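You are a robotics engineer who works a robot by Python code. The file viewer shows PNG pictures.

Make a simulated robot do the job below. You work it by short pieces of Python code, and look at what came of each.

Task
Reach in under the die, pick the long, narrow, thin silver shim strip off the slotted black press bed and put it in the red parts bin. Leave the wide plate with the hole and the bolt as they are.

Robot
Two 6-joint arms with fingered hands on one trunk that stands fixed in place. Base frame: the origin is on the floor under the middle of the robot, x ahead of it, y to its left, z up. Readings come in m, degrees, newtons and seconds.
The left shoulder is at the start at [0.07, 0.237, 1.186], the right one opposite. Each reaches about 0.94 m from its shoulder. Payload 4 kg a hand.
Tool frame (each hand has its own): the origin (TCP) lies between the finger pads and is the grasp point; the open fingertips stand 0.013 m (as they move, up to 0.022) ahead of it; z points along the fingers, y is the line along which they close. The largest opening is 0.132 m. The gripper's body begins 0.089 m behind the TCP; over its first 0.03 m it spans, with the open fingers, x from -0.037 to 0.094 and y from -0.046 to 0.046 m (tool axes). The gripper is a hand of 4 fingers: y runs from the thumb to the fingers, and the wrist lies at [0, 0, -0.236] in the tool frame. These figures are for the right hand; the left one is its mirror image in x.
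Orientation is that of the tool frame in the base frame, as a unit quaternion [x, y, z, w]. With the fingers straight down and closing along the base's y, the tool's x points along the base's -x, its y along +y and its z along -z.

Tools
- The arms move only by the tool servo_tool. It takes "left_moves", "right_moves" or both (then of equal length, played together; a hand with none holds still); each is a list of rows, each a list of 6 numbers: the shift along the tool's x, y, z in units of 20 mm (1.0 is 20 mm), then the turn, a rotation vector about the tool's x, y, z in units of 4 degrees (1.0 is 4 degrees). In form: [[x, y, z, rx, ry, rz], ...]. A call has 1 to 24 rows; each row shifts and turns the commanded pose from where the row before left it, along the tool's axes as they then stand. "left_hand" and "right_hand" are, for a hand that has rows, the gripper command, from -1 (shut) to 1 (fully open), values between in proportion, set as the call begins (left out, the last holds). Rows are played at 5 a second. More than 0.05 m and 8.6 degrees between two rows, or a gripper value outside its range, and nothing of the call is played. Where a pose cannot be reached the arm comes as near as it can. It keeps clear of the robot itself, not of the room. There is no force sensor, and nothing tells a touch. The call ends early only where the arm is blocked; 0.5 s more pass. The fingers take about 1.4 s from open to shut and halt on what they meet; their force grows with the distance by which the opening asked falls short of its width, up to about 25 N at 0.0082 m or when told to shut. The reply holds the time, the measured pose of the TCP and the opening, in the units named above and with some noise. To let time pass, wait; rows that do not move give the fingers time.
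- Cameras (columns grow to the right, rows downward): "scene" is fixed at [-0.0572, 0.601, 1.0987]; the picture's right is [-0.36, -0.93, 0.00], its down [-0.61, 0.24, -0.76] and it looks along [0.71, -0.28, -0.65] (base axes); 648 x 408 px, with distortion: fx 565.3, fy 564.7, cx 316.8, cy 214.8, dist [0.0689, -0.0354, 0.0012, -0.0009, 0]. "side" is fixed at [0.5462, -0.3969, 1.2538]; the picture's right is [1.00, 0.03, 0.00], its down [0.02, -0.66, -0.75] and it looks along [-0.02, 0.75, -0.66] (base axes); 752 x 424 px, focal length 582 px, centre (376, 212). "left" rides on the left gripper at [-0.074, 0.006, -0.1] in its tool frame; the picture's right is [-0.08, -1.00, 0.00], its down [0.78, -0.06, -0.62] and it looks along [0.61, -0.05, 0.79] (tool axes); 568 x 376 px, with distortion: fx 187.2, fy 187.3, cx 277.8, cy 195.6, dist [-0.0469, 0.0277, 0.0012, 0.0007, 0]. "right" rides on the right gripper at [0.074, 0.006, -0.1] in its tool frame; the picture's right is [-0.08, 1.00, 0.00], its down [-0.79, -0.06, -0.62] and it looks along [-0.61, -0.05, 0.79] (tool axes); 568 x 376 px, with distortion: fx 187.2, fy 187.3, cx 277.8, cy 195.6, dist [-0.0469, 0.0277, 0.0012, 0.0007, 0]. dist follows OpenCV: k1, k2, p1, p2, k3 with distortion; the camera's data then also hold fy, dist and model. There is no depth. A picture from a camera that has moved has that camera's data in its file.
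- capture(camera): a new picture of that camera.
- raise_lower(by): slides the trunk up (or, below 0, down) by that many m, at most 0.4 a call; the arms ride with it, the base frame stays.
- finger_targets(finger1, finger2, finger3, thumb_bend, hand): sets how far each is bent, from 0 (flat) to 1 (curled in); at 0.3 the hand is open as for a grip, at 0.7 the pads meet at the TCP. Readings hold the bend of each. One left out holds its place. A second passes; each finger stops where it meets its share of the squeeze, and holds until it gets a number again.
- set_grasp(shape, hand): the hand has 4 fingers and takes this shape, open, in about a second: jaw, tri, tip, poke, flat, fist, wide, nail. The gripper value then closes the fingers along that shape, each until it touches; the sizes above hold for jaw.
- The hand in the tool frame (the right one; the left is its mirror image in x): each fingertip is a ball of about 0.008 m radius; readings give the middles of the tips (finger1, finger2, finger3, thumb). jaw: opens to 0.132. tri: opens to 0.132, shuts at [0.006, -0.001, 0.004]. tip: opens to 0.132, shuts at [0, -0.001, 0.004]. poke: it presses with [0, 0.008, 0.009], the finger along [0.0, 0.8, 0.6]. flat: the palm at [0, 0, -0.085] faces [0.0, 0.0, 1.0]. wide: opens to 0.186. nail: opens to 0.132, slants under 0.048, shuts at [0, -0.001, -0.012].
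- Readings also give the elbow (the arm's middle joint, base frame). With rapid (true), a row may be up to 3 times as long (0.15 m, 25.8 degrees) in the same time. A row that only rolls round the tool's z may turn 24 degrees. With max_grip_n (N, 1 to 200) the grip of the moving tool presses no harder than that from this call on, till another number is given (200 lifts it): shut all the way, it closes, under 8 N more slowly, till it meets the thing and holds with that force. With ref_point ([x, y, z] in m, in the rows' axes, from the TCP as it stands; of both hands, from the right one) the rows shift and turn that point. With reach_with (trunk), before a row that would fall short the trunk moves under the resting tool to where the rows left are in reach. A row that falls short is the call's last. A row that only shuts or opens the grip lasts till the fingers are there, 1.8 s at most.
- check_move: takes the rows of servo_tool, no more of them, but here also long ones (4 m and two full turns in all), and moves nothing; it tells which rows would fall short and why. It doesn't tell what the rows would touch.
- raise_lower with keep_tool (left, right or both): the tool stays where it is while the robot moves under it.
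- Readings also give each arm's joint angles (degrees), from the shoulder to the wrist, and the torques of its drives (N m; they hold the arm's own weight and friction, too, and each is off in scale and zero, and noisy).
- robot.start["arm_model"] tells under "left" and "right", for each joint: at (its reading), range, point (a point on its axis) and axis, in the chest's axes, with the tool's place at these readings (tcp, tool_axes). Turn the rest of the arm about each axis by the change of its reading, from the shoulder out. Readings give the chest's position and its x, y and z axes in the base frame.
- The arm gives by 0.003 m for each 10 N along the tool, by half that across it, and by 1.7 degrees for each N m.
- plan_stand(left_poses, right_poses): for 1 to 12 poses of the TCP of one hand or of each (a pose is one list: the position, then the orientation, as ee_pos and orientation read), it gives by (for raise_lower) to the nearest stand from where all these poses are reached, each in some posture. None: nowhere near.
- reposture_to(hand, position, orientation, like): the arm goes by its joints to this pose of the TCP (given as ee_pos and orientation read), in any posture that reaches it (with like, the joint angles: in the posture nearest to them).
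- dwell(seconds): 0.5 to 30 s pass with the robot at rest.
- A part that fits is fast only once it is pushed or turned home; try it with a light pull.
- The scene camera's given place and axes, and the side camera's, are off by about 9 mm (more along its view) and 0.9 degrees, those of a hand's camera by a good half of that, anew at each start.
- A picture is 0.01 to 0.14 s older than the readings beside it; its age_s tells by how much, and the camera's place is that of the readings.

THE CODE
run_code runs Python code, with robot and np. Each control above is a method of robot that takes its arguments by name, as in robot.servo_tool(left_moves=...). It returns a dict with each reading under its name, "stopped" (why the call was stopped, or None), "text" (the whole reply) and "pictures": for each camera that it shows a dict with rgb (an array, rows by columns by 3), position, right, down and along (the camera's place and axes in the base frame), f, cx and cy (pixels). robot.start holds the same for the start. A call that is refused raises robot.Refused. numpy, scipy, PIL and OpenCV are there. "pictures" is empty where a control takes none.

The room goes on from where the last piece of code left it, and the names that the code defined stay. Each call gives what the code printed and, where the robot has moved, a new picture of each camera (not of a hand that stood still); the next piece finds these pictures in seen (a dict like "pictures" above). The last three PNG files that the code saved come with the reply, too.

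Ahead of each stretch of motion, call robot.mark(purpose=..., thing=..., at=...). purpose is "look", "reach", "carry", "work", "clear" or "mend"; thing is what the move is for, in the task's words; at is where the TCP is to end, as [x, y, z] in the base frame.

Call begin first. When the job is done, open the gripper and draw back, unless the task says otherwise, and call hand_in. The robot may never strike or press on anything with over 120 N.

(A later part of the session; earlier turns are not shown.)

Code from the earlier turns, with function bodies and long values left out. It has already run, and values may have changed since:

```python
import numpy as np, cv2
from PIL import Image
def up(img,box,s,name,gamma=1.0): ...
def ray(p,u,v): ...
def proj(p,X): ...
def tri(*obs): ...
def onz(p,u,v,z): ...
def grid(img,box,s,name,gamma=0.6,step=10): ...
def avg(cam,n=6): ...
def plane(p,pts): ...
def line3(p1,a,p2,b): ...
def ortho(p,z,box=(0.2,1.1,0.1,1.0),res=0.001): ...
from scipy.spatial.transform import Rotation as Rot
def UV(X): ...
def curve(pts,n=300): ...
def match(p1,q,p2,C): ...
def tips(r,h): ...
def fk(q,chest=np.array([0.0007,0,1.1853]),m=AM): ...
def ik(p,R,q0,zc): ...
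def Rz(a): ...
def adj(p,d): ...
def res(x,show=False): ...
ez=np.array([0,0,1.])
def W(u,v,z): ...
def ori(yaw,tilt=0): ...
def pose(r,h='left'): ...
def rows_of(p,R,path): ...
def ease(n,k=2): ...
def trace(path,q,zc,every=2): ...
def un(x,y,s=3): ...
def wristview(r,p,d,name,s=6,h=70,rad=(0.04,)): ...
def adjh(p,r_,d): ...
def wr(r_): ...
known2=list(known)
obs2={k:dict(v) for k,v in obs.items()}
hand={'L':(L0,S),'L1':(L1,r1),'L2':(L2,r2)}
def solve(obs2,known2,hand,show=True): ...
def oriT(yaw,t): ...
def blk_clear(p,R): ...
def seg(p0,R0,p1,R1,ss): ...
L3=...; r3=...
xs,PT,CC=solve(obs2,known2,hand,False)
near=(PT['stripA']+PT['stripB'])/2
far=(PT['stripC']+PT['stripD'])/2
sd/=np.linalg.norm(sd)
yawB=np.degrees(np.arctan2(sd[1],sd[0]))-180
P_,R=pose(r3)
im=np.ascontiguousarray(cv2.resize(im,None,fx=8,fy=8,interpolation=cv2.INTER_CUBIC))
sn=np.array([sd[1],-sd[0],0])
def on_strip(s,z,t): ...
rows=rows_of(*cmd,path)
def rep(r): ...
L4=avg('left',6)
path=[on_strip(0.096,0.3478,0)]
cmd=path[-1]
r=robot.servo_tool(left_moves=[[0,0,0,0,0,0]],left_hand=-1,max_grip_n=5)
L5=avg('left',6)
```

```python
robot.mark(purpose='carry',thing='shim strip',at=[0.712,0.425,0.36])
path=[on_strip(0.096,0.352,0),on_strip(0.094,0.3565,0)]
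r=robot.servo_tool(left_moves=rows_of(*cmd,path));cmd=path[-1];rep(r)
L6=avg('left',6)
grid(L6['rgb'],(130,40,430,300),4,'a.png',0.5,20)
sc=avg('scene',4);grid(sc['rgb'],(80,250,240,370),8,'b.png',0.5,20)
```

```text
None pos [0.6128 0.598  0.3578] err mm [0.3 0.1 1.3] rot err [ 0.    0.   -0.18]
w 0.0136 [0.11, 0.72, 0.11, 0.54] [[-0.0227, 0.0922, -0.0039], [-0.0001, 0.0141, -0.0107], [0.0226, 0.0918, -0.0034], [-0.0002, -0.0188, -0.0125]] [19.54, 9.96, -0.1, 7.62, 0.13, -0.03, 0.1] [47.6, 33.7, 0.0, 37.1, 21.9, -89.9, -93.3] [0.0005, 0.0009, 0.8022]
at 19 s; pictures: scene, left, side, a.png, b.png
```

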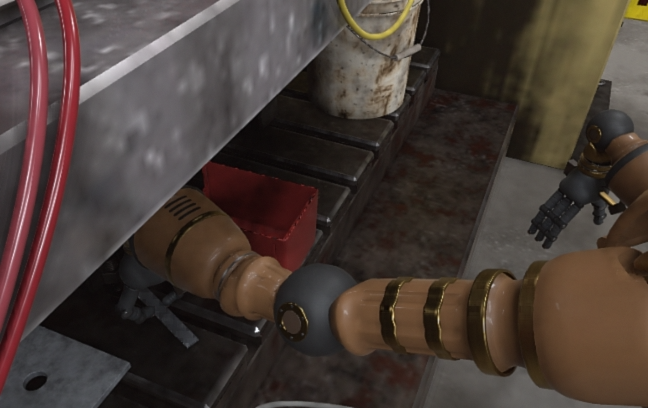

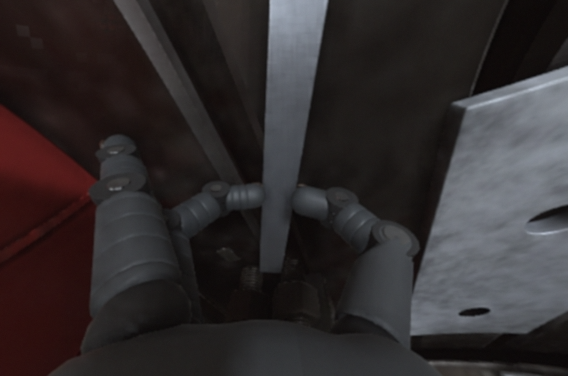

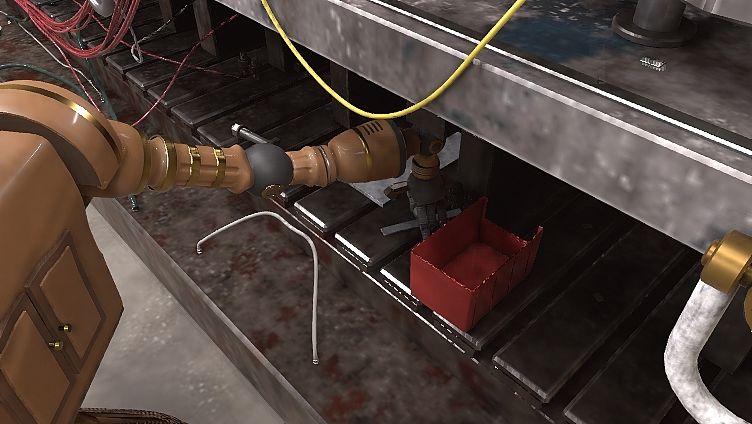

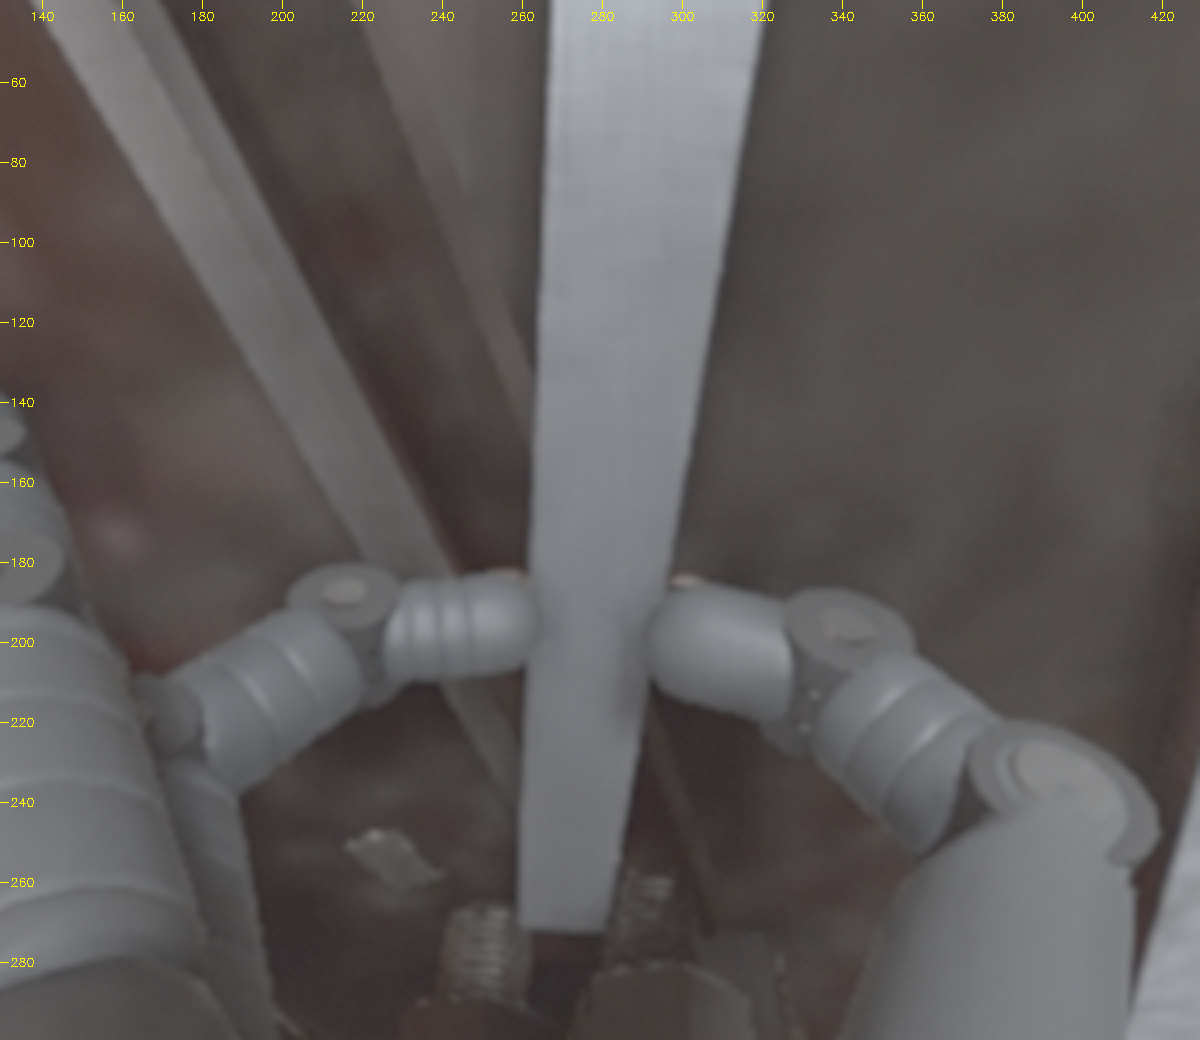

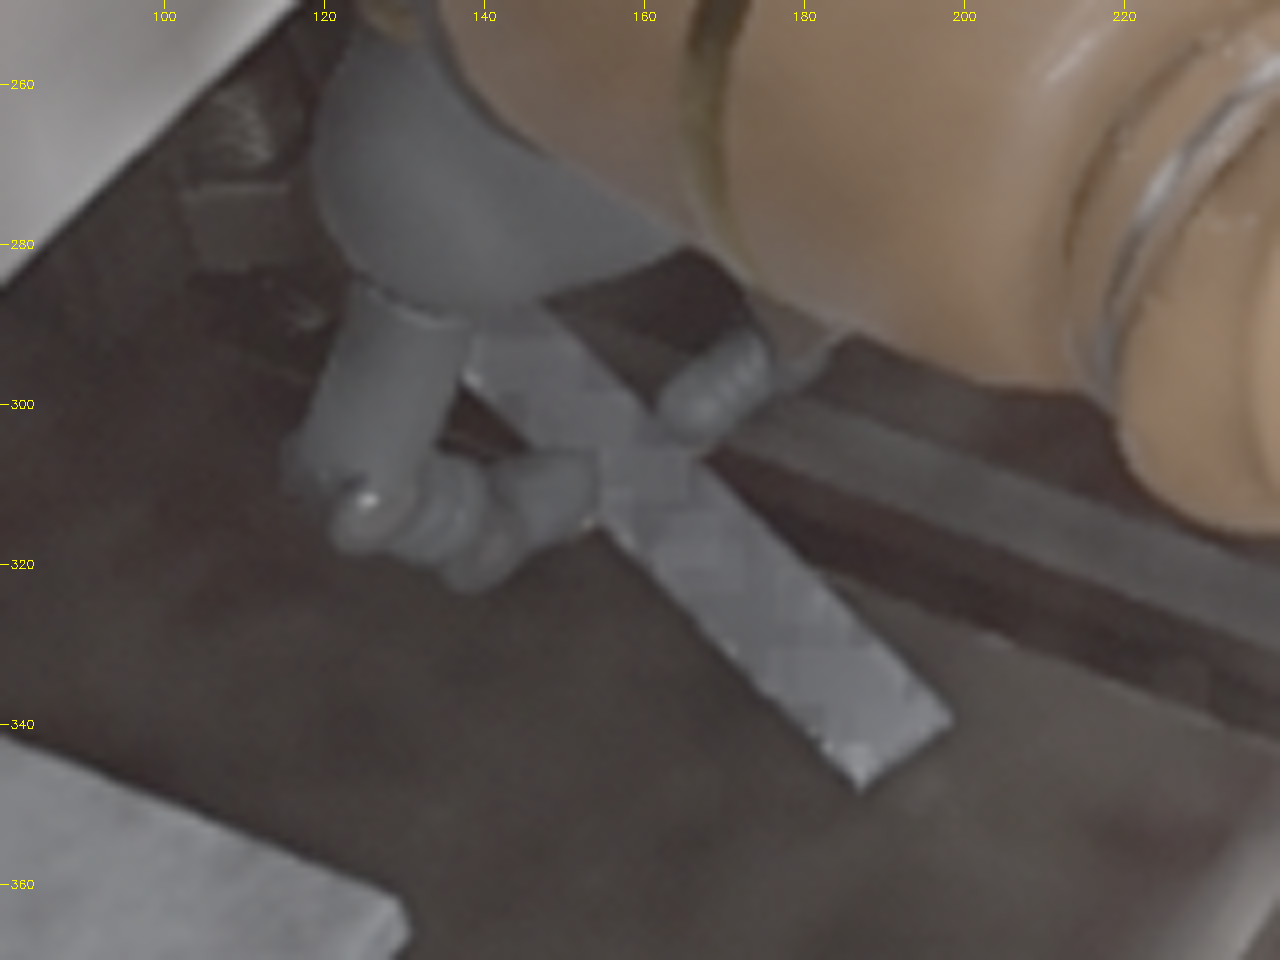

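```python
from scipy.interpolate import PchipInterpolator, CubicSpline
HP=[((0,0,-.236),.038),((0,0,-.19),.034),((0,0,-.16),.031),((0,0,-.115),.047),((.053,.012,-.1),.002),((.053,-.012,-.1),.002),((.05,.012,-.138),.002),((.05,-.012,-.138),.002),
    ((-.086,.006,-.122),.019),((.023,.092,-.004),.01),((-.023,.092,-.004),.01),((.023,.066,-.05),.012),((-.023,.066,-.05),.012),((0,-.056,-.047),.012)]
SP=[((x,y,-0.001),.002) for x in np.linspace(-.096,.104,9) for y in(-.013,.01)]
def dbox(w,lo,hi): return np.linalg.norm(w-np.clip(w,lo,hi))
def clear(p,R,q,zc):
    pts=[(UV(p+R@np.array(a)),rr) for a,rr in HP+SP]
    J=fk(q,np.array([0,0,zc]))[2];f=J[5]-J[3];f/=np.linalg.norm(f);a=np.cross(f,ez);a/=np.linalg.norm(a);b=np.cross(f,a)
    pts+=[(UV(J[5]-d*f+rad*(np.cos(t)*a+np.sin(t)*b)),0) for d,rad in((.075,.057),(.12,.057),(.2,.045)) for t in np.linspace(0,6.28,16)]
    return [round(float(min(dbox(w,lo,hi)-rr for w,rr in pts)),3) for lo,hi in(([.812,-.072,.6416],[1.1,.027,.9]),([.686,-.27,.3],[.93,-.114,.477]),([.68,-1,0],[1.5,1,.35]),([.53,-1,.83],[1.5,1,1]))]
def spline_path(WP,n,k=3):
    WP=np.array(WP,float);d=np.r_[0,np.cumsum(np.linalg.norm(np.diff(WP[:,:3],axis=0),axis=1))];f=PchipInterpolator(d/d[-1],WP)
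    return [(W(*w[:3]),oriT(w[3],w[4])) for w in f(np.minimum(ease(n,k),1))]
u0=UV(cmd[0])
WP=[(*u0,yawB,0),(0.80,0.027,0.3585,yawB,1),(0.765,0.036,0.385,-153,8),(0.757,0.032,0.455,-145,18),(0.765,0.008,0.522,-138,23),(0.768,-0.06,0.533,-134,19),(0.777,-0.135,0.518,-133.3,10),(0.805,-0.188,0.50,-133.3,0)]
path=spline_path(WP,24)
q=r['left_joint angles'];pp=cmd[0]
for p,R in path:
    q,e=ik(p,R,q,0.802);print(UV(p).round(3),round(float(np.linalg.norm(p-pp)),3),np.round(q),round(e,4),'blk,bin,bed,die',clear(p,R,q,0.802));pp=p
rows=rows_of(*cmd,path);print(robot.check_move(left_moves=rows)['text'])
```

```text
[0.851 0.007 0.357] 0.006 [ 45.  34.   0.  40.  23. -91. -93.] 0.0 blk,bin,bed,die [0.011, 0.017, 0.001, 0.172]
[0.84  0.012 0.357] 0.012 [ 41.  35.   0.  47.  26. -93. -91.] 0.0 blk,bin,bed,die [0.011, 0.022, 0.001, 0.177]
[0.825 0.018 0.357] 0.017 [ 36.  37.   0.  54.  29. -95. -88.] 0.0 blk,bin,bed,die [0.011, 0.028, 0.001, 0.181]
[0.805 0.025 0.358] 0.021 [ 30.  39.   0.  63.  33. -97. -84.] 0.0 blk,bin,bed,die [0.011, 0.035, 0.002, 0.183]
[0.785 0.031 0.364] 0.021 [ 23.  42.   0.  72.  38. -97. -78.] 0.0 blk,bin,bed,die [0.019, 0.041, 0.007, 0.181]
[0.768 0.036 0.379] 0.024 [ 15.  46.   0.  83.  43. -94. -69.] 0.0 blk,bin,bed,die [0.04, 0.045, 0.017, 0.169]
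[0.762 0.036 0.397] 0.018 [ 12.  50.   0.  90.  45. -92. -62.] 0.0 blk,bin,bed,die [0.055, 0.045, 0.029, 0.155]
[0.759 0.035 0.419] 0.022 [  9.  53.   0.  95.  46. -91. -56.] 0.0 blk,bin,bed,die [0.071, 0.044, 0.046, 0.137]
[0.757 0.033 0.442] 0.023 [  8.  56.   0. 100.  47. -90. -50.] 0.0 blk,bin,bed,die [0.069, 0.043, 0.064, 0.119]
[0.757 0.031 0.464] 0.022 [  8.  58.   0. 102.  46. -91. -45.] 0.0 blk,bin,bed,die [0.059, 0.041, 0.083, 0.102]
[0.76  0.025 0.489] 0.025 [ 10.  58.   0. 105.  45. -94. -42.] 0.0 blk,bin,bed,die [0.053, 0.041, 0.104, 0.083]
[0.763 0.017 0.511] 0.024 [ 14.  56.   0. 105.  42. -98. -41.] 0.0 blk,bin,bed,die [0.04, 0.04, 0.123, 0.063]
[0.765 0.007 0.523] 0.016 [  18.   53.    0.  105.   38. -102.  -41.] 0.0 blk,bin,bed,die [0.035, 0.04, 0.134, 0.052]
[ 0.766 -0.011  0.528] 0.018 [  22.   47.    0.  103.   33. -107.  -43.] 0.0 blk,bin,bed,die [0.033, 0.037, 0.14, 0.046]
[ 0.767 -0.035  0.532] 0.024 [  27.   40.    0.  100.   27. -111.  -45.] 0.0 blk,bin,bed,die [0.029, 0.04, 0.146, 0.04]
[ 0.768 -0.059  0.533] 0.024 [  32.   35.    0.   97.   21. -114.  -47.] 0.0 blk,bin,bed,die [0.024, 0.042, 0.151, 0.036]
[ 0.769 -0.08   0.531] 0.022 [  35.   31.    0.   93.   18. -115.  -49.] 0.0016 blk,bin,bed,die [0.02, 0.033, 0.152, 0.035]
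[ 0.772 -0.102  0.527] 0.022 [  38.   27.    0.   88.   15. -115.  -50.] 0.0037 blk,bin,bed,die [0.021, 0.026, 0.152, 0.037]
[ 0.775 -0.123  0.521] 0.022 [  42.   24.    0.   82.   13. -115.  -52.] 0.0035 blk,bin,bed,die [0.033, 0.024, 0.151, 0.04]
[ 0.779 -0.142  0.516] 0.021 [  46.   22.    0.   75.   11. -115.  -53.] 0.0006 blk,bin,bed,die [0.041, 0.023, 0.15, 0.043]
[ 0.787 -0.161  0.51 ] 0.021 [  51.   20.    0.   66.   10. -113.  -54.] 0.0 blk,bin,bed,die [0.051, 0.023, 0.15, 0.047]
[ 0.796 -0.175  0.505] 0.017 [  55.   19.    0.   57.   10. -111.  -55.] 0.0 blk,bin,bed,die [0.06, 0.021, 0.148, 0.051]
[ 0.802 -0.184  0.502] 0.011 [  59.   18.    0.   50.    9. -109.  -56.] 0.0 blk,bin,bed,die [0.053, 0.019, 0.145, 0.054]
[ 0.805 -0.188  0.5  ] 0.006 [  61.   18.    0.   46.    9. -107.  -56.] 0.0 blk,bin,bed,die [0.051, 0.018, 0.144, 0.054]
left hand would fall short: row 17, 18 (row 17: joint 5 at its end (1 is at the shoulder); short by 0.01 m and 1.0 degrees; another posture of the arm reaches the last pose; with reach_with the robot looks for a place from which the rows are in reach)
left fingertips at the last pose, as now bent (base frame): [[0.762, 0.344, 0.505], [0.72, 0.414, 0.512], [0.793, 0.378, 0.505], [0.696, 0.437, 0.513]]
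at 19 s; pictures: scene, side
```

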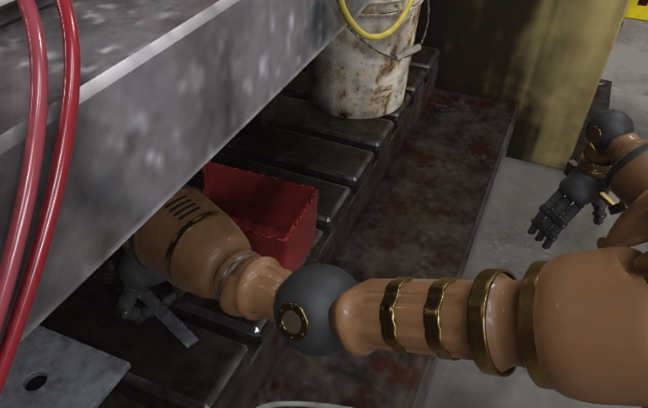

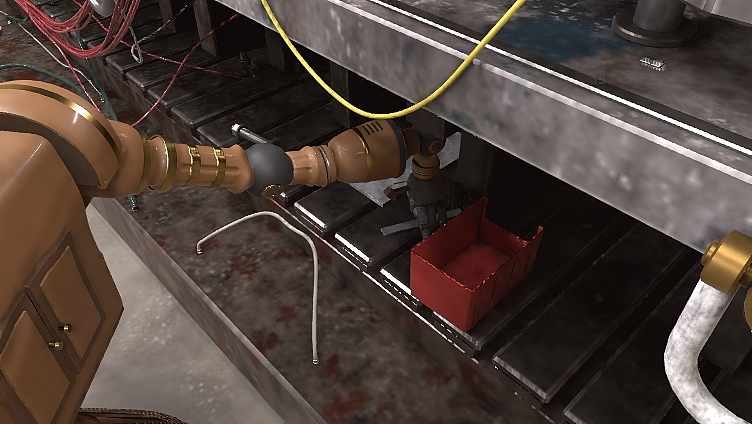

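```python
WP=[(*u0,yawB,0),(0.80,0.027,0.360,yawB,1),(0.767,0.036,0.387,-153,8),(0.760,0.032,0.455,-145,18),(0.769,0.008,0.520,-138,24),(0.774,-0.06,0.532,-134,23.5),(0.784,-0.135,0.519,-133.3,14),(0.805,-0.188,0.50,-133.3,0)]
path=spline_path(WP,24)
q=r['left_joint angles'];cl=[];es=[];j6=[]
for p,R in path:
    q,e=ik(p,R,q,0.802);cl.append(clear(p,R,q,0.802));es.append(e);j6.append(q[5])
print(np.array(cl).T,max(es),min(j6))
rows=rows_of(*cmd,path);c=robot.check_move(left_moves=rows);print(c['text'])
if 'every row is in reach' in c['text'] and np.min(np.array(cl)[5:,:2])>0.015:
    r=robot.servo_tool(left_moves=rows);cmd=path[-1];rep(r)
    L7=avg('left',6);r7=r;SC7=avg('scene',4);SI7=avg('side',4)
    grid(L7['rgb'],(0,0,568,376),3,'a.png',0.55,20)
    grid(SC7['rgb'],(140,60,400,320),5,'b.png',0.55,20)
    grid(SI7['rgb'],(380,100,580,340),5,'c.png',0.55,20)
```

```text
[[0.011 0.011 0.01  0.009 0.016 0.037 0.052 0.068 0.067 0.057 0.051 0.039
  0.033 0.031 0.029 0.027 0.024 0.022 0.034 0.041 0.051 0.06  0.054 0.051]
 [0.017 0.022 0.028 0.035 0.041 0.045 0.045 0.044 0.043 0.041 0.04  0.039
  0.038 0.035 0.038 0.039 0.026 0.017 0.017 0.018 0.019 0.021 0.019 0.018]
 [0.001 0.001 0.001 0.003 0.008 0.019 0.031 0.047 0.065 0.082 0.102 0.12
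  0.131 0.136 0.141 0.143 0.143 0.144 0.144 0.145 0.146 0.148 0.145 0.144]
 [0.172 0.177 0.181 0.182 0.179 0.168 0.154 0.137 0.119 0.102 0.084 0.066
  0.055 0.05  0.046 0.044 0.043 0.043 0.043 0.044 0.047 0.051 0.054 0.054]] 7.276991889102073e-10 -113.22345666680826
every row is in reach
left fingertips at the last pose, as now bent (base frame): [[0.762, 0.344, 0.505], [0.72, 0.414, 0.512], [0.793, 0.378, 0.505], [0.696, 0.437, 0.513]]
None pos [0.7108 0.4234 0.4992] err mm [ 1.1 -0.6 -0.8] rot err [ 0.11  0.05 -0.33]
w 0.0138 [0.11, 0.72, 0.11, 0.53] [[-0.0227, 0.0922, -0.0039], [-0.0004, 0.0126, -0.0114], [0.0226, 0.0918, -0.0034], [-0.0002, -0.0188, -0.0125]] [24.13, 3.81, 0.11, 8.46, 0.19, -0.03, 0.13] [61.1, 17.4, 0.0, 45.5, 8.6, -107.5, -55.8] [0.0005, 0.0009, 0.8022]
at 24 s; pictures: scene, left, side, a.png, b.png, c.png
```

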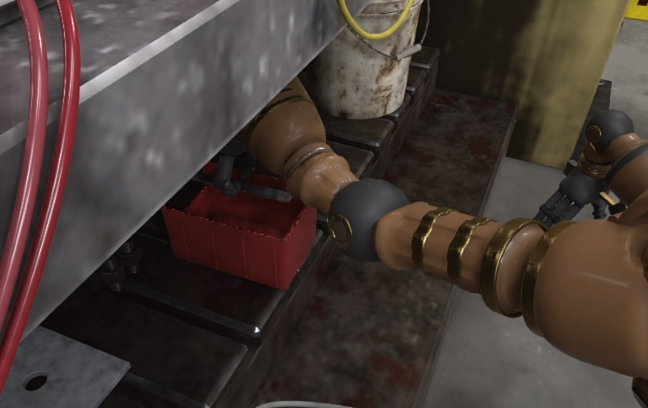

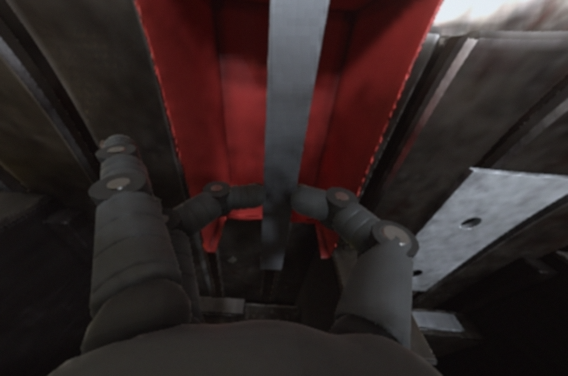

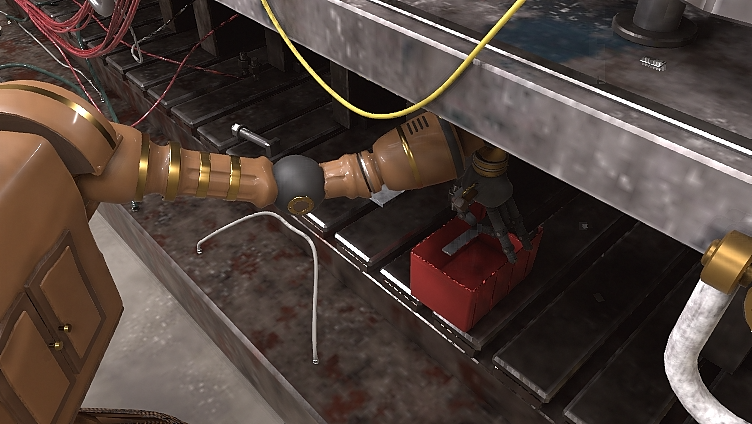

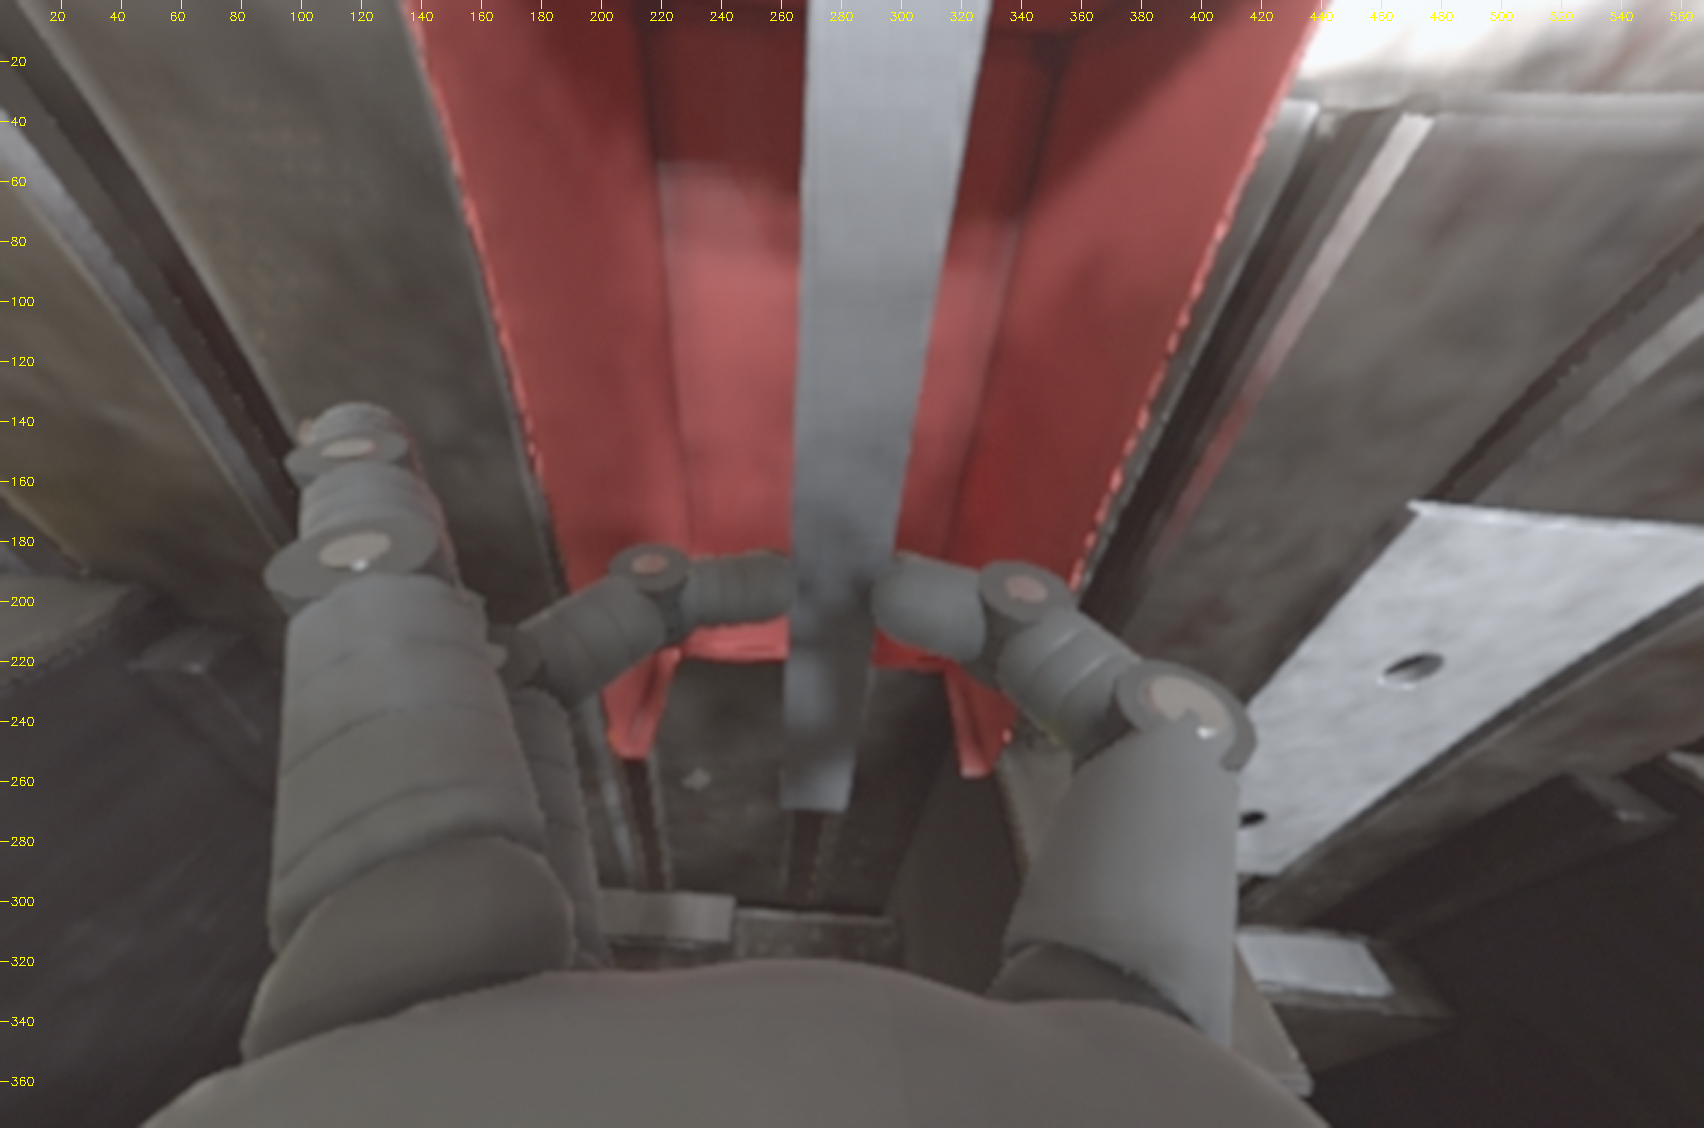

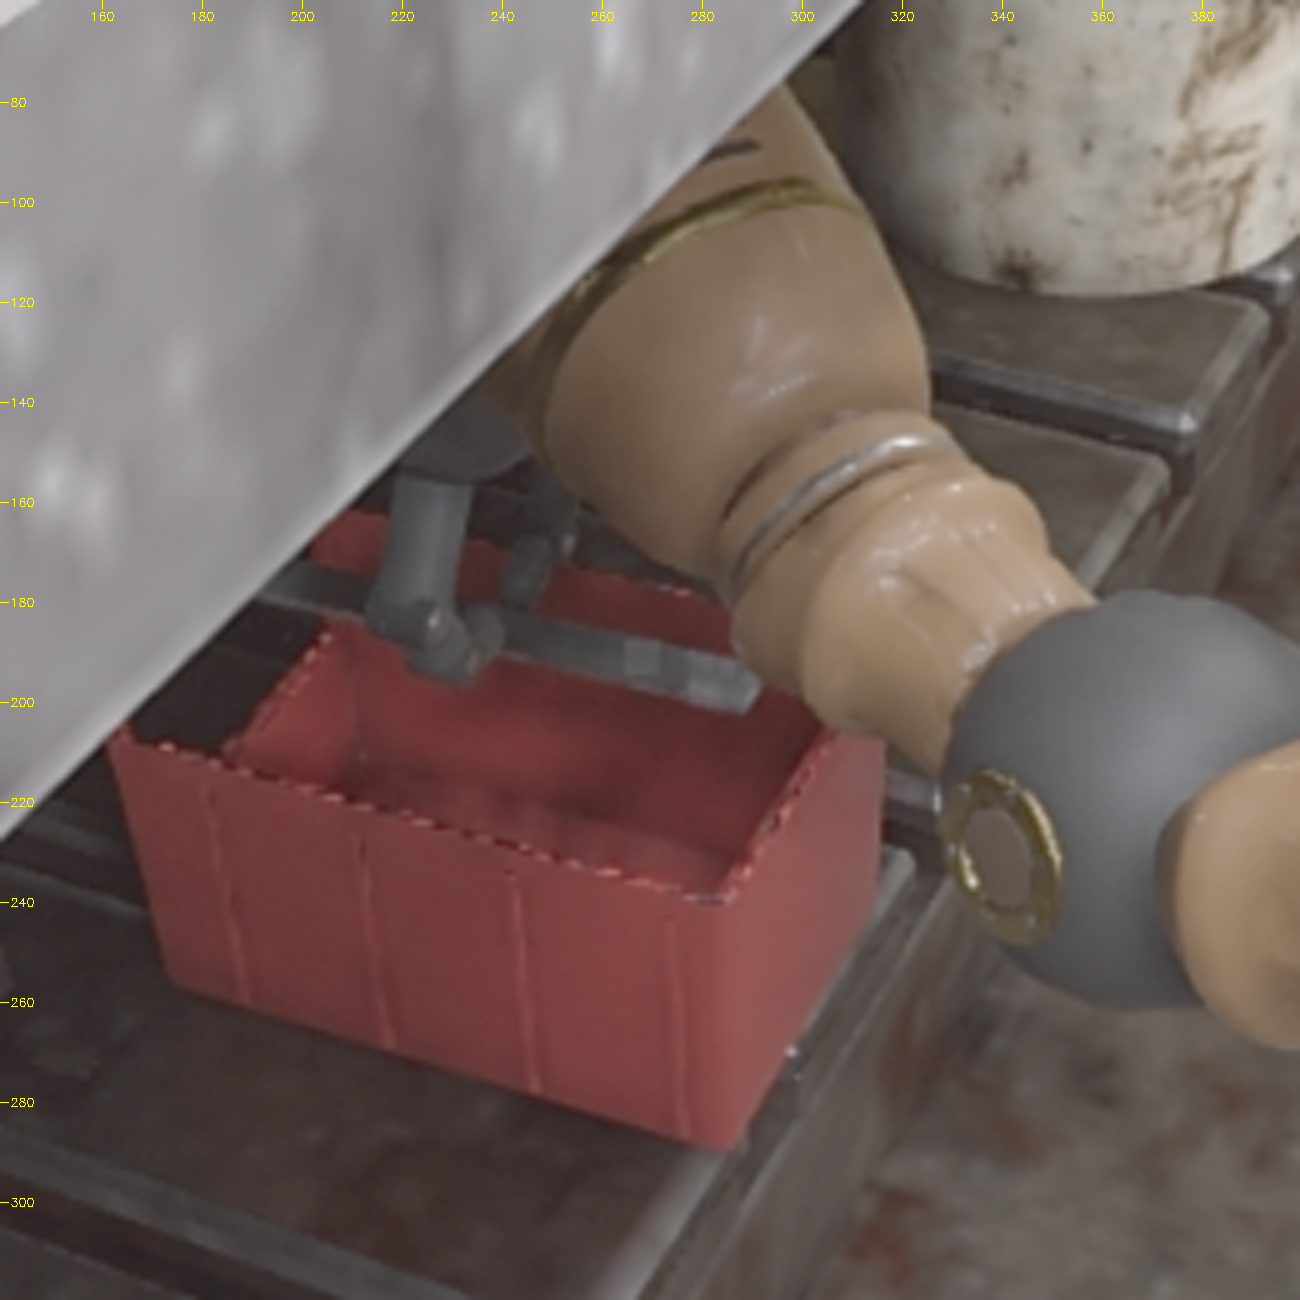

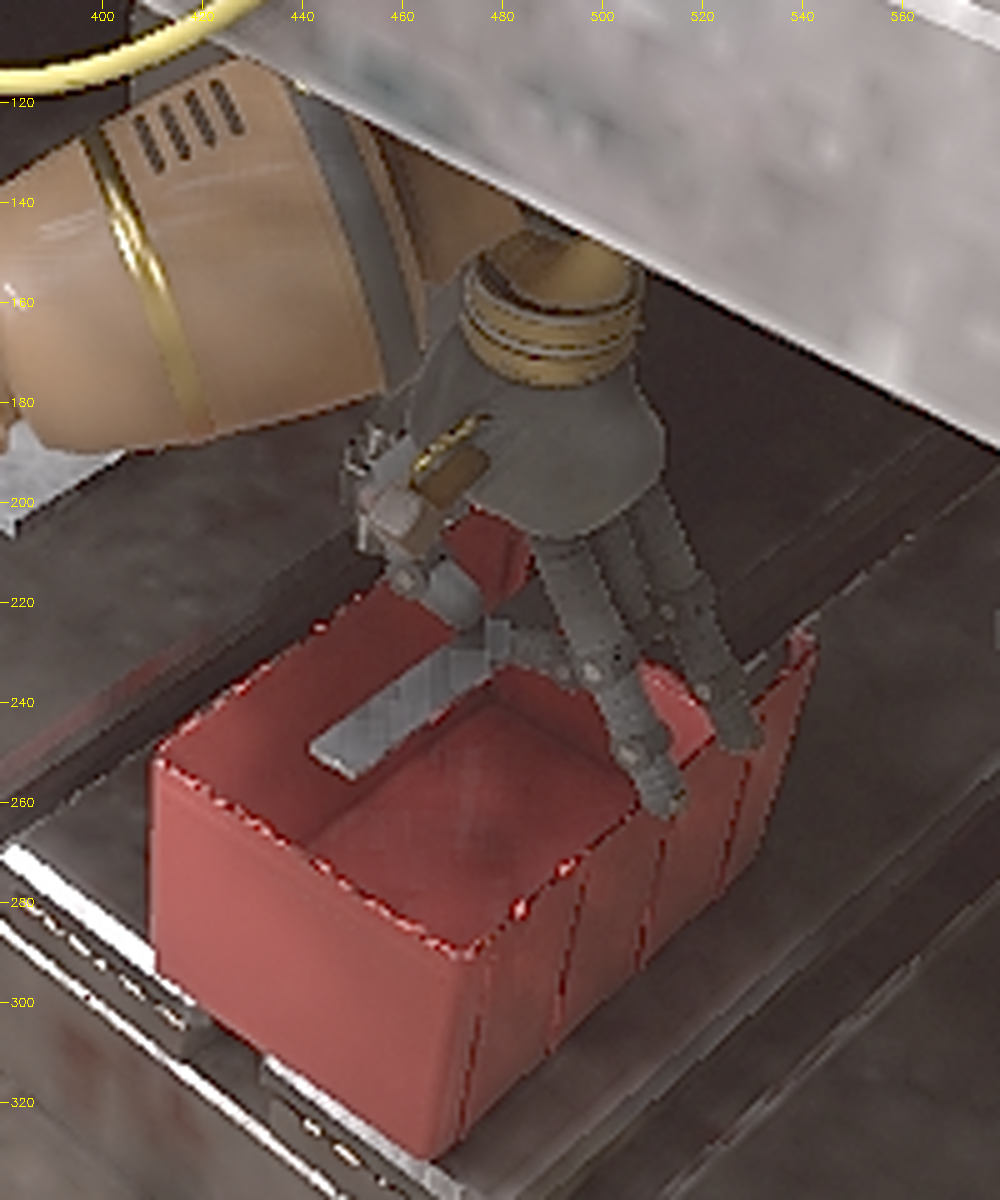

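```python
C7=adjh(L7,r7,xs[12:18]);SCb,SIb=CC['sc'],CC['si']
P_,R=cmd;P_=L7['position']-R@np.array([-0.074,0.006,-0.1]);print('tcp',P_,UV(P_))
def TF(X): return (R.T@(X-P_)).round(4)
for nm,pts,z in [('rimR',[(135,0),(152,55),(170,120),(188,193),(204,248)],0.475),('rimL',[(438,5),(407,72),(382,140),(359,193),(334,246)],0.475),
                 ('floorR',[(212,10),(222,90),(229,175)],0.353),('floorL',[(353,15),(338,85),(318,175)],0.353),('floornear',[(340,11),(240,6)],0.353),('posts',[(210,252),(325,258)],0.475)]:
    print(nm,[TF(onz(C7,*q,z)).tolist() for q in pts])
print('floor far corners',TF(onz(SIb,477,239,0.353)),TF(onz(SCb,212,212,0.353)))
print('low wall top',tri((C7,313,223),(SIb,484,218))[0],TF(tri((C7,313,223),(SIb,484,218))[0]),TF(tri((C7,226,217),(SCb,205,186))[0]))
for k in('bin_nl','bin_nr','bin_fl','bin_fr','bin_br'): print(k,TF(PT[k]))
for a,b in [((289,201.5),(441.5,249.5)),((292,196),(450,255))]:
    X,e=tri((SCb,*a),(SIb,*b));print('strip near',TF(X),round(e[0],4))
for q in [(260,269),(282,270)]:
    o,rr=ray(C7,*q);o=R.T@(o-P_);rr=R.T@rr;print('strip far',o+rr*(0.104-o[0])/rr[0])
for nm,q,x in [('thumbkn',(418,243),-.009),('thumbkn c',(395,235),-.012),('f2kn',(160,215),-.008),('f2kn c',(170,217),-.009)]:
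    o,rr=ray(C7,*q);o=R.T@(o-P_);rr=R.T@rr;print(nm,o+rr*(x-o[0])/rr[0])
```

```text
tcp [0.7115 0.4227 0.5006] [ 0.8054 -0.1902  0.5006]
rimR [[-0.0886, 0.0756, 0.0256], [-0.0684, 0.0752, 0.0256], [-0.0331, 0.0745, 0.0256], [0.0293, 0.0748, 0.0256], [0.1082, 0.0731, 0.0256]]
rimL [[-0.0994, -0.0709, 0.0256], [-0.0733, -0.0709, 0.0256], [-0.0324, -0.0739, 0.0256], [0.0156, -0.0742, 0.0256], [0.0905, -0.0728, 0.0256]]
floorR [[-0.1021, 0.072, 0.1476], [-0.0336, 0.0688, 0.1476], [0.0862, 0.0683, 0.1476]]
floorL [[-0.1106, -0.0653, 0.1476], [-0.051, -0.0679, 0.1476], [0.0736, -0.0713, 0.1476]]
floornear [[-0.1123, -0.0518, 0.1476], [-0.1073, 0.0448, 0.1476]]
posts [[0.1152, 0.0673, 0.0256], [0.1141, -0.0685, 0.0256]]
floor far corners [ 0.1106 -0.0702  0.1476] [0.1124 0.0645 0.1476]
low wall top [0.7423 0.5433 0.4234] [ 0.1089 -0.0603  0.0772] [0.1176 0.0621 0.0833]
bin_nl [-0.1144 -0.073   0.0251]
bin_nr [-0.111   0.0741  0.0263]
bin_fl [ 0.1181 -0.0707  0.029 ]
bin_fr [0.12   0.0644 0.0279]
bin_br [-0.1022  0.0679  0.1526]
strip near [-0.0968 -0.0135 -0.0054] 0.0002
strip near [-0.0942  0.0049 -0.0026] 0.0004
strip far [0.104  0.0075 0.0013]
strip far [ 0.104  -0.0154  0.0015]
thumbkn [-0.009  -0.0695 -0.0472]
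thumbkn c [-0.012  -0.0571 -0.0456]
f2kn [-0.008   0.0566 -0.0387]
f2kn c [-0.009   0.0507 -0.0405]
at 24 s; pictures: none, as the robot has not moved
```

```python
r=robot.finger_targets(finger1=0.52,finger3=0.52,hand='left');rep(r)
L8=avg('left',6);r8=r;SI8=avg('side',4)
grid(L8['rgb'],(0,0,568,376),3,'a.png',0.55,20)
grid(SI8['rgb'],(380,100,580,340),5,'c.png',0.55,20)
```

```text
None pos [0.7107 0.4238 0.4992] err mm [ 1.  -0.2 -0.8] rot err [ 0.11  0.05 -0.33]
w 0.089 [0.22, 0.72, 0.22, 0.54] [[-0.023, 0.0819, 0.0041], [0.0005, 0.0135, -0.0104], [0.0229, 0.0812, 0.0047], [-0.0002, -0.0188, -0.0125]] [24.76, 3.45, -0.12, 7.85, 0.08, 0.02, 0.06] [61.0, 17.5, 0.0, 45.7, 8.7, -107.5, -55.7] [0.0005, 0.0009, 0.8022]
at 25 s; pictures: scene, left, side, a.png, c.png
```

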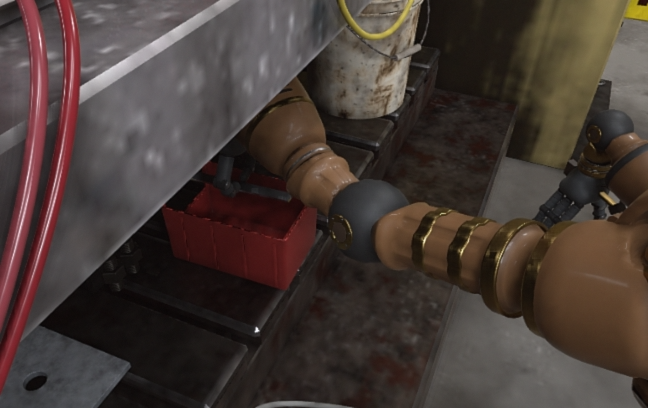

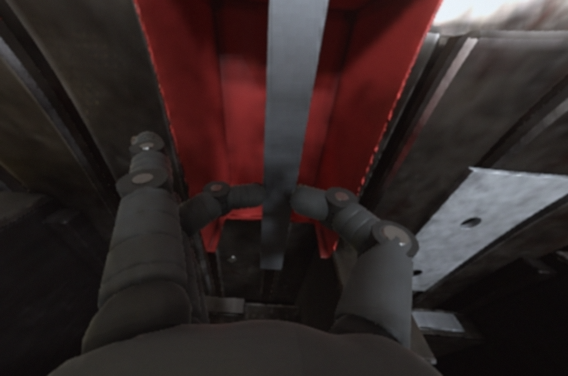

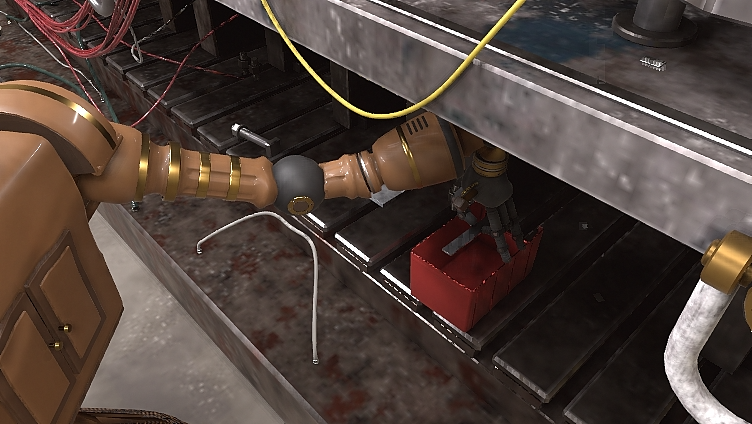

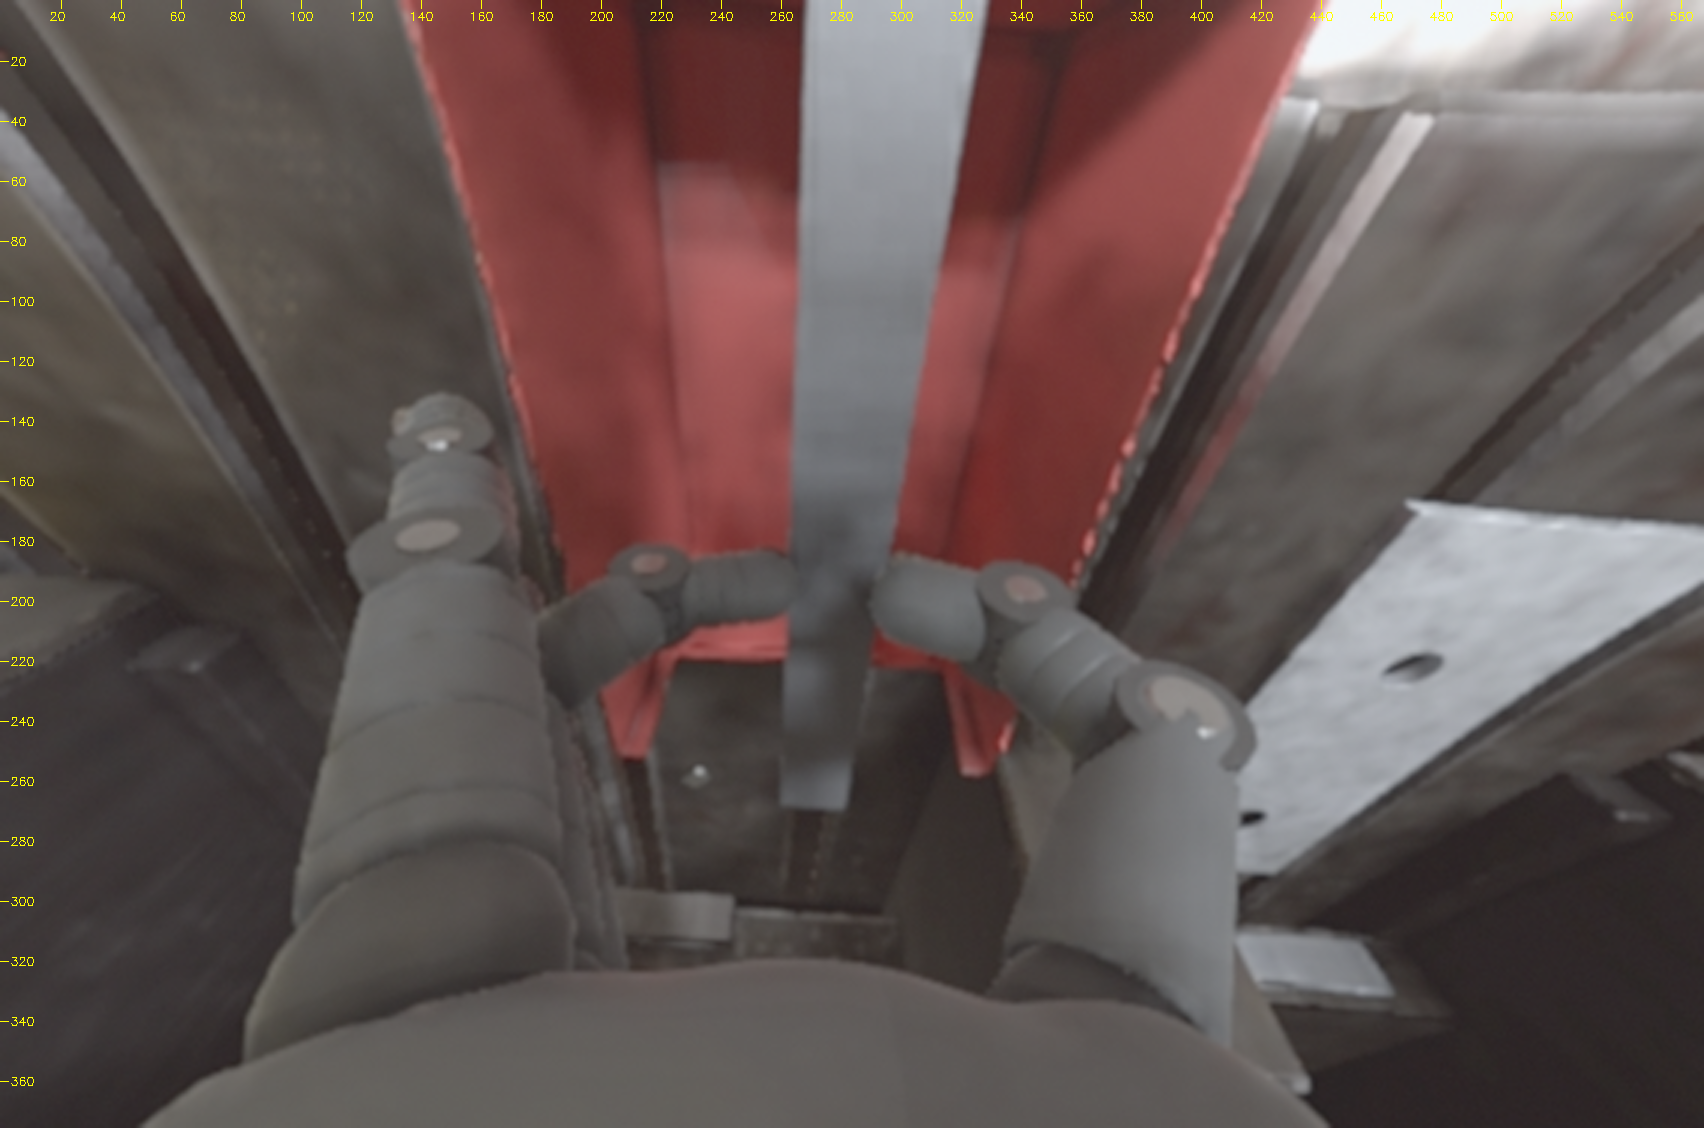

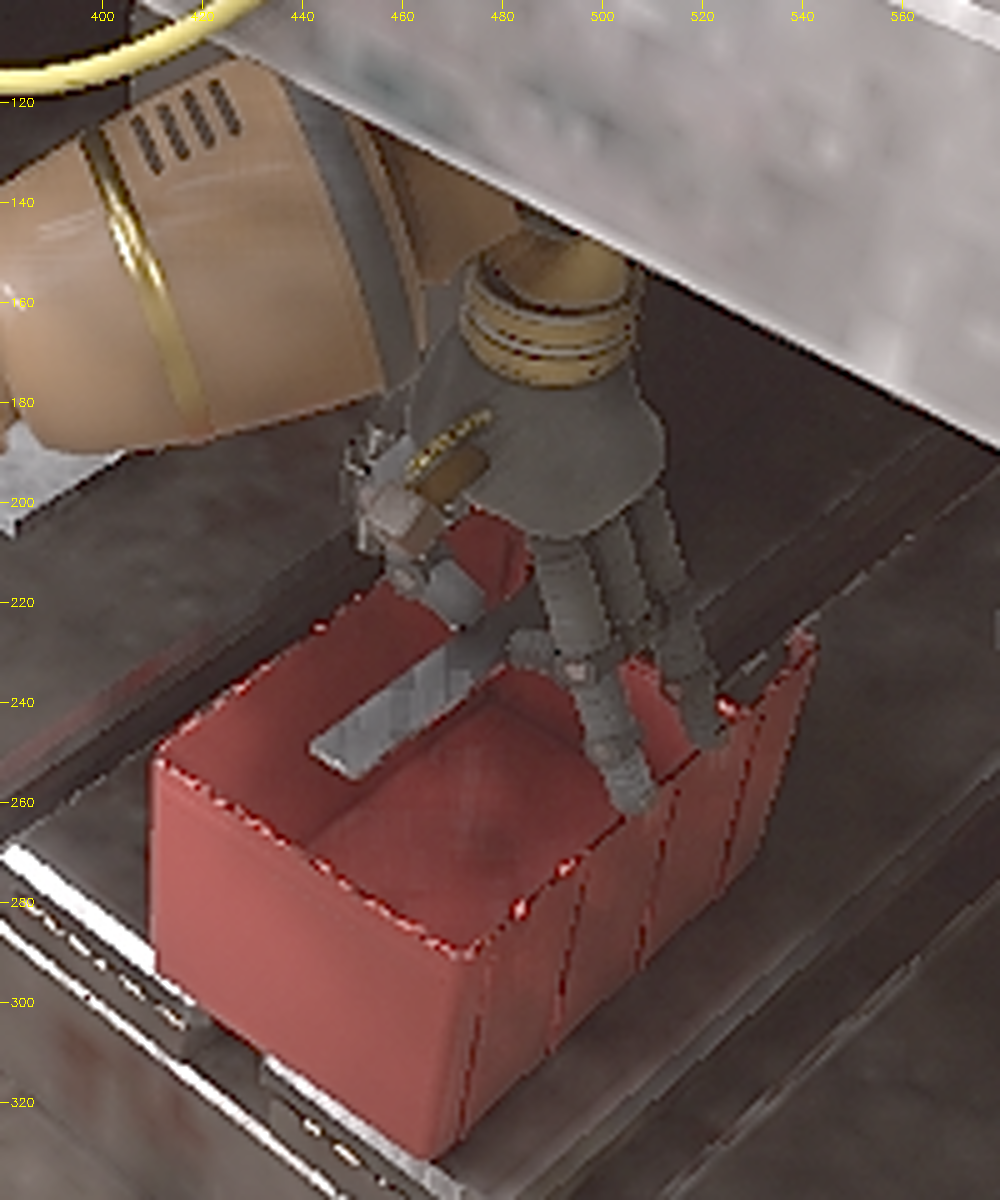

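```python
c=robot.capture(camera='left');print(c['text'])
```

```text
taken
at 25 s; pictures: none, as the robot has not moved
```

```python
r=robot.dwell(seconds=1.0);rep(r);print(r['text'])
```

```text
None pos [0.7107 0.4237 0.4993] err mm [ 1.  -0.3 -0.7] rot err [ 0.11  0.05 -0.33]
w 0.0902 [0.21, 0.72, 0.21, 0.54] [[-0.0233, 0.0816, 0.0032], [0.0005, 0.0135, -0.0104], [0.0231, 0.0819, 0.0027], [-0.0002, -0.0188, -0.0125]] [24.6, 3.28, 0.02, 8.0, 0.07, 0.01, 0.07] [61.0, 17.5, 0.0, 45.7, 8.7, -107.5, -55.7] [0.0005, 0.0009, 0.8022]
time: 26.4
left_ee_pos: [0.7107, 0.4237, 0.4993]
left_orientation: [0.917, 0.399, 0.0, -0.001]
left_width: 0.0902
left_shape: fingers
left_bend: [0.21, 0.72, 0.21, 0.54]
left_fingertips: [[-0.0233, 0.0816, 0.0032], [0.0005, 0.0135, -0.0104], [0.0231, 0.0819, 0.0027], [-0.0002, -0.0188, -0.0125]]
left_joint angles: [61.0, 17.5, 0.0, 45.7, 8.7, -107.5, -55.7]
left_joint torques: [24.6, 3.28, 0.02, 8.0, 0.07, 0.01, 0.07]
left_elbow: [0.3852, 0.344, 0.6624]
right_ee_pos: [0.5793, -0.2364, 0.3089]
right_orientation: [0.0, 1.0, 0.0, 0.0]
right_width: 0.132
right_shape: jaw
right_bend: [0.3, 0.3, 0.3, 0.3]
right_fingertips: [[0.0229, 0.0741, 0.0051], [0.0, 0.0744, 0.0053], [-0.0227, 0.0734, 0.0051], [0.0001, -0.0748, 0.0043]]
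right_joint angles: [23.4, 0.0, 0.0, 82.1, 0.0, -105.5, -90.0]
right_joint torques: [11.67, -0.77, -0.08, 11.64, 0.0, 0.0, -0.19]
right_elbow: [0.2436, -0.2409, 0.4869]
trunk travel left (down, up): [-0.283, 0.657]
chest position: [0.0005, 0.0009, 0.8022]
chest axes: [[1.0, 0.0, -0.0005], [0.0, 1.0, -0.0001], [0.0005, 0.0001, 1.0]]
at 26 s; pictures: scene, side
```

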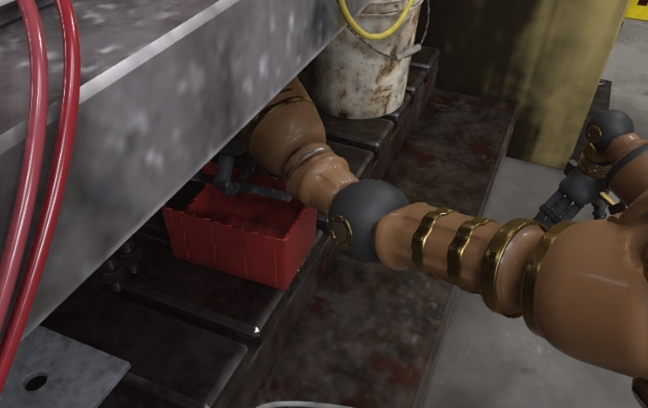

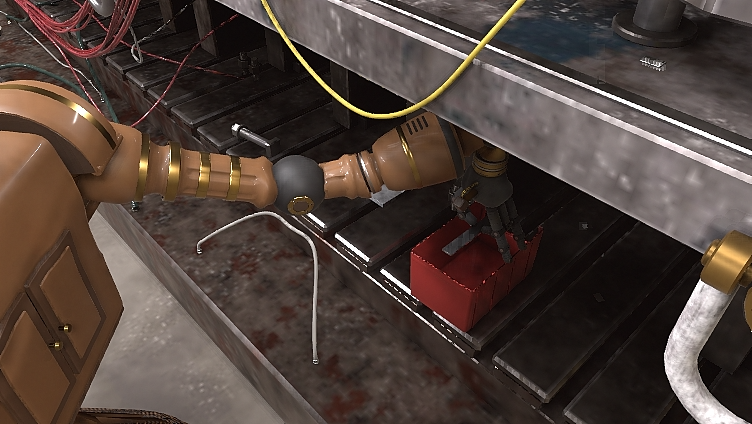

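```python
r=robot.finger_targets(finger1=0.52,finger3=0.52,hand='left');rep(r)
```

```text
None pos [0.7107 0.4237 0.4993] err mm [ 1.  -0.3 -0.7] rot err [ 0.11  0.05 -0.33]
w 0.0875 [0.24, 0.72, 0.24, 0.54] [[-0.0223, 0.0791, 0.004], [0.0005, 0.0135, -0.0104], [0.0231, 0.0791, 0.0039], [-0.0002, -0.0188, -0.0125]] [24.57, 3.14, 0.2, 8.02, 0.11, 0.01, 0.07] [61.0, 17.5, 0.0, 45.7, 8.7, -107.5, -55.7] [0.0005, 0.0009, 0.8022]
at 27 s; pictures: scene, side
```

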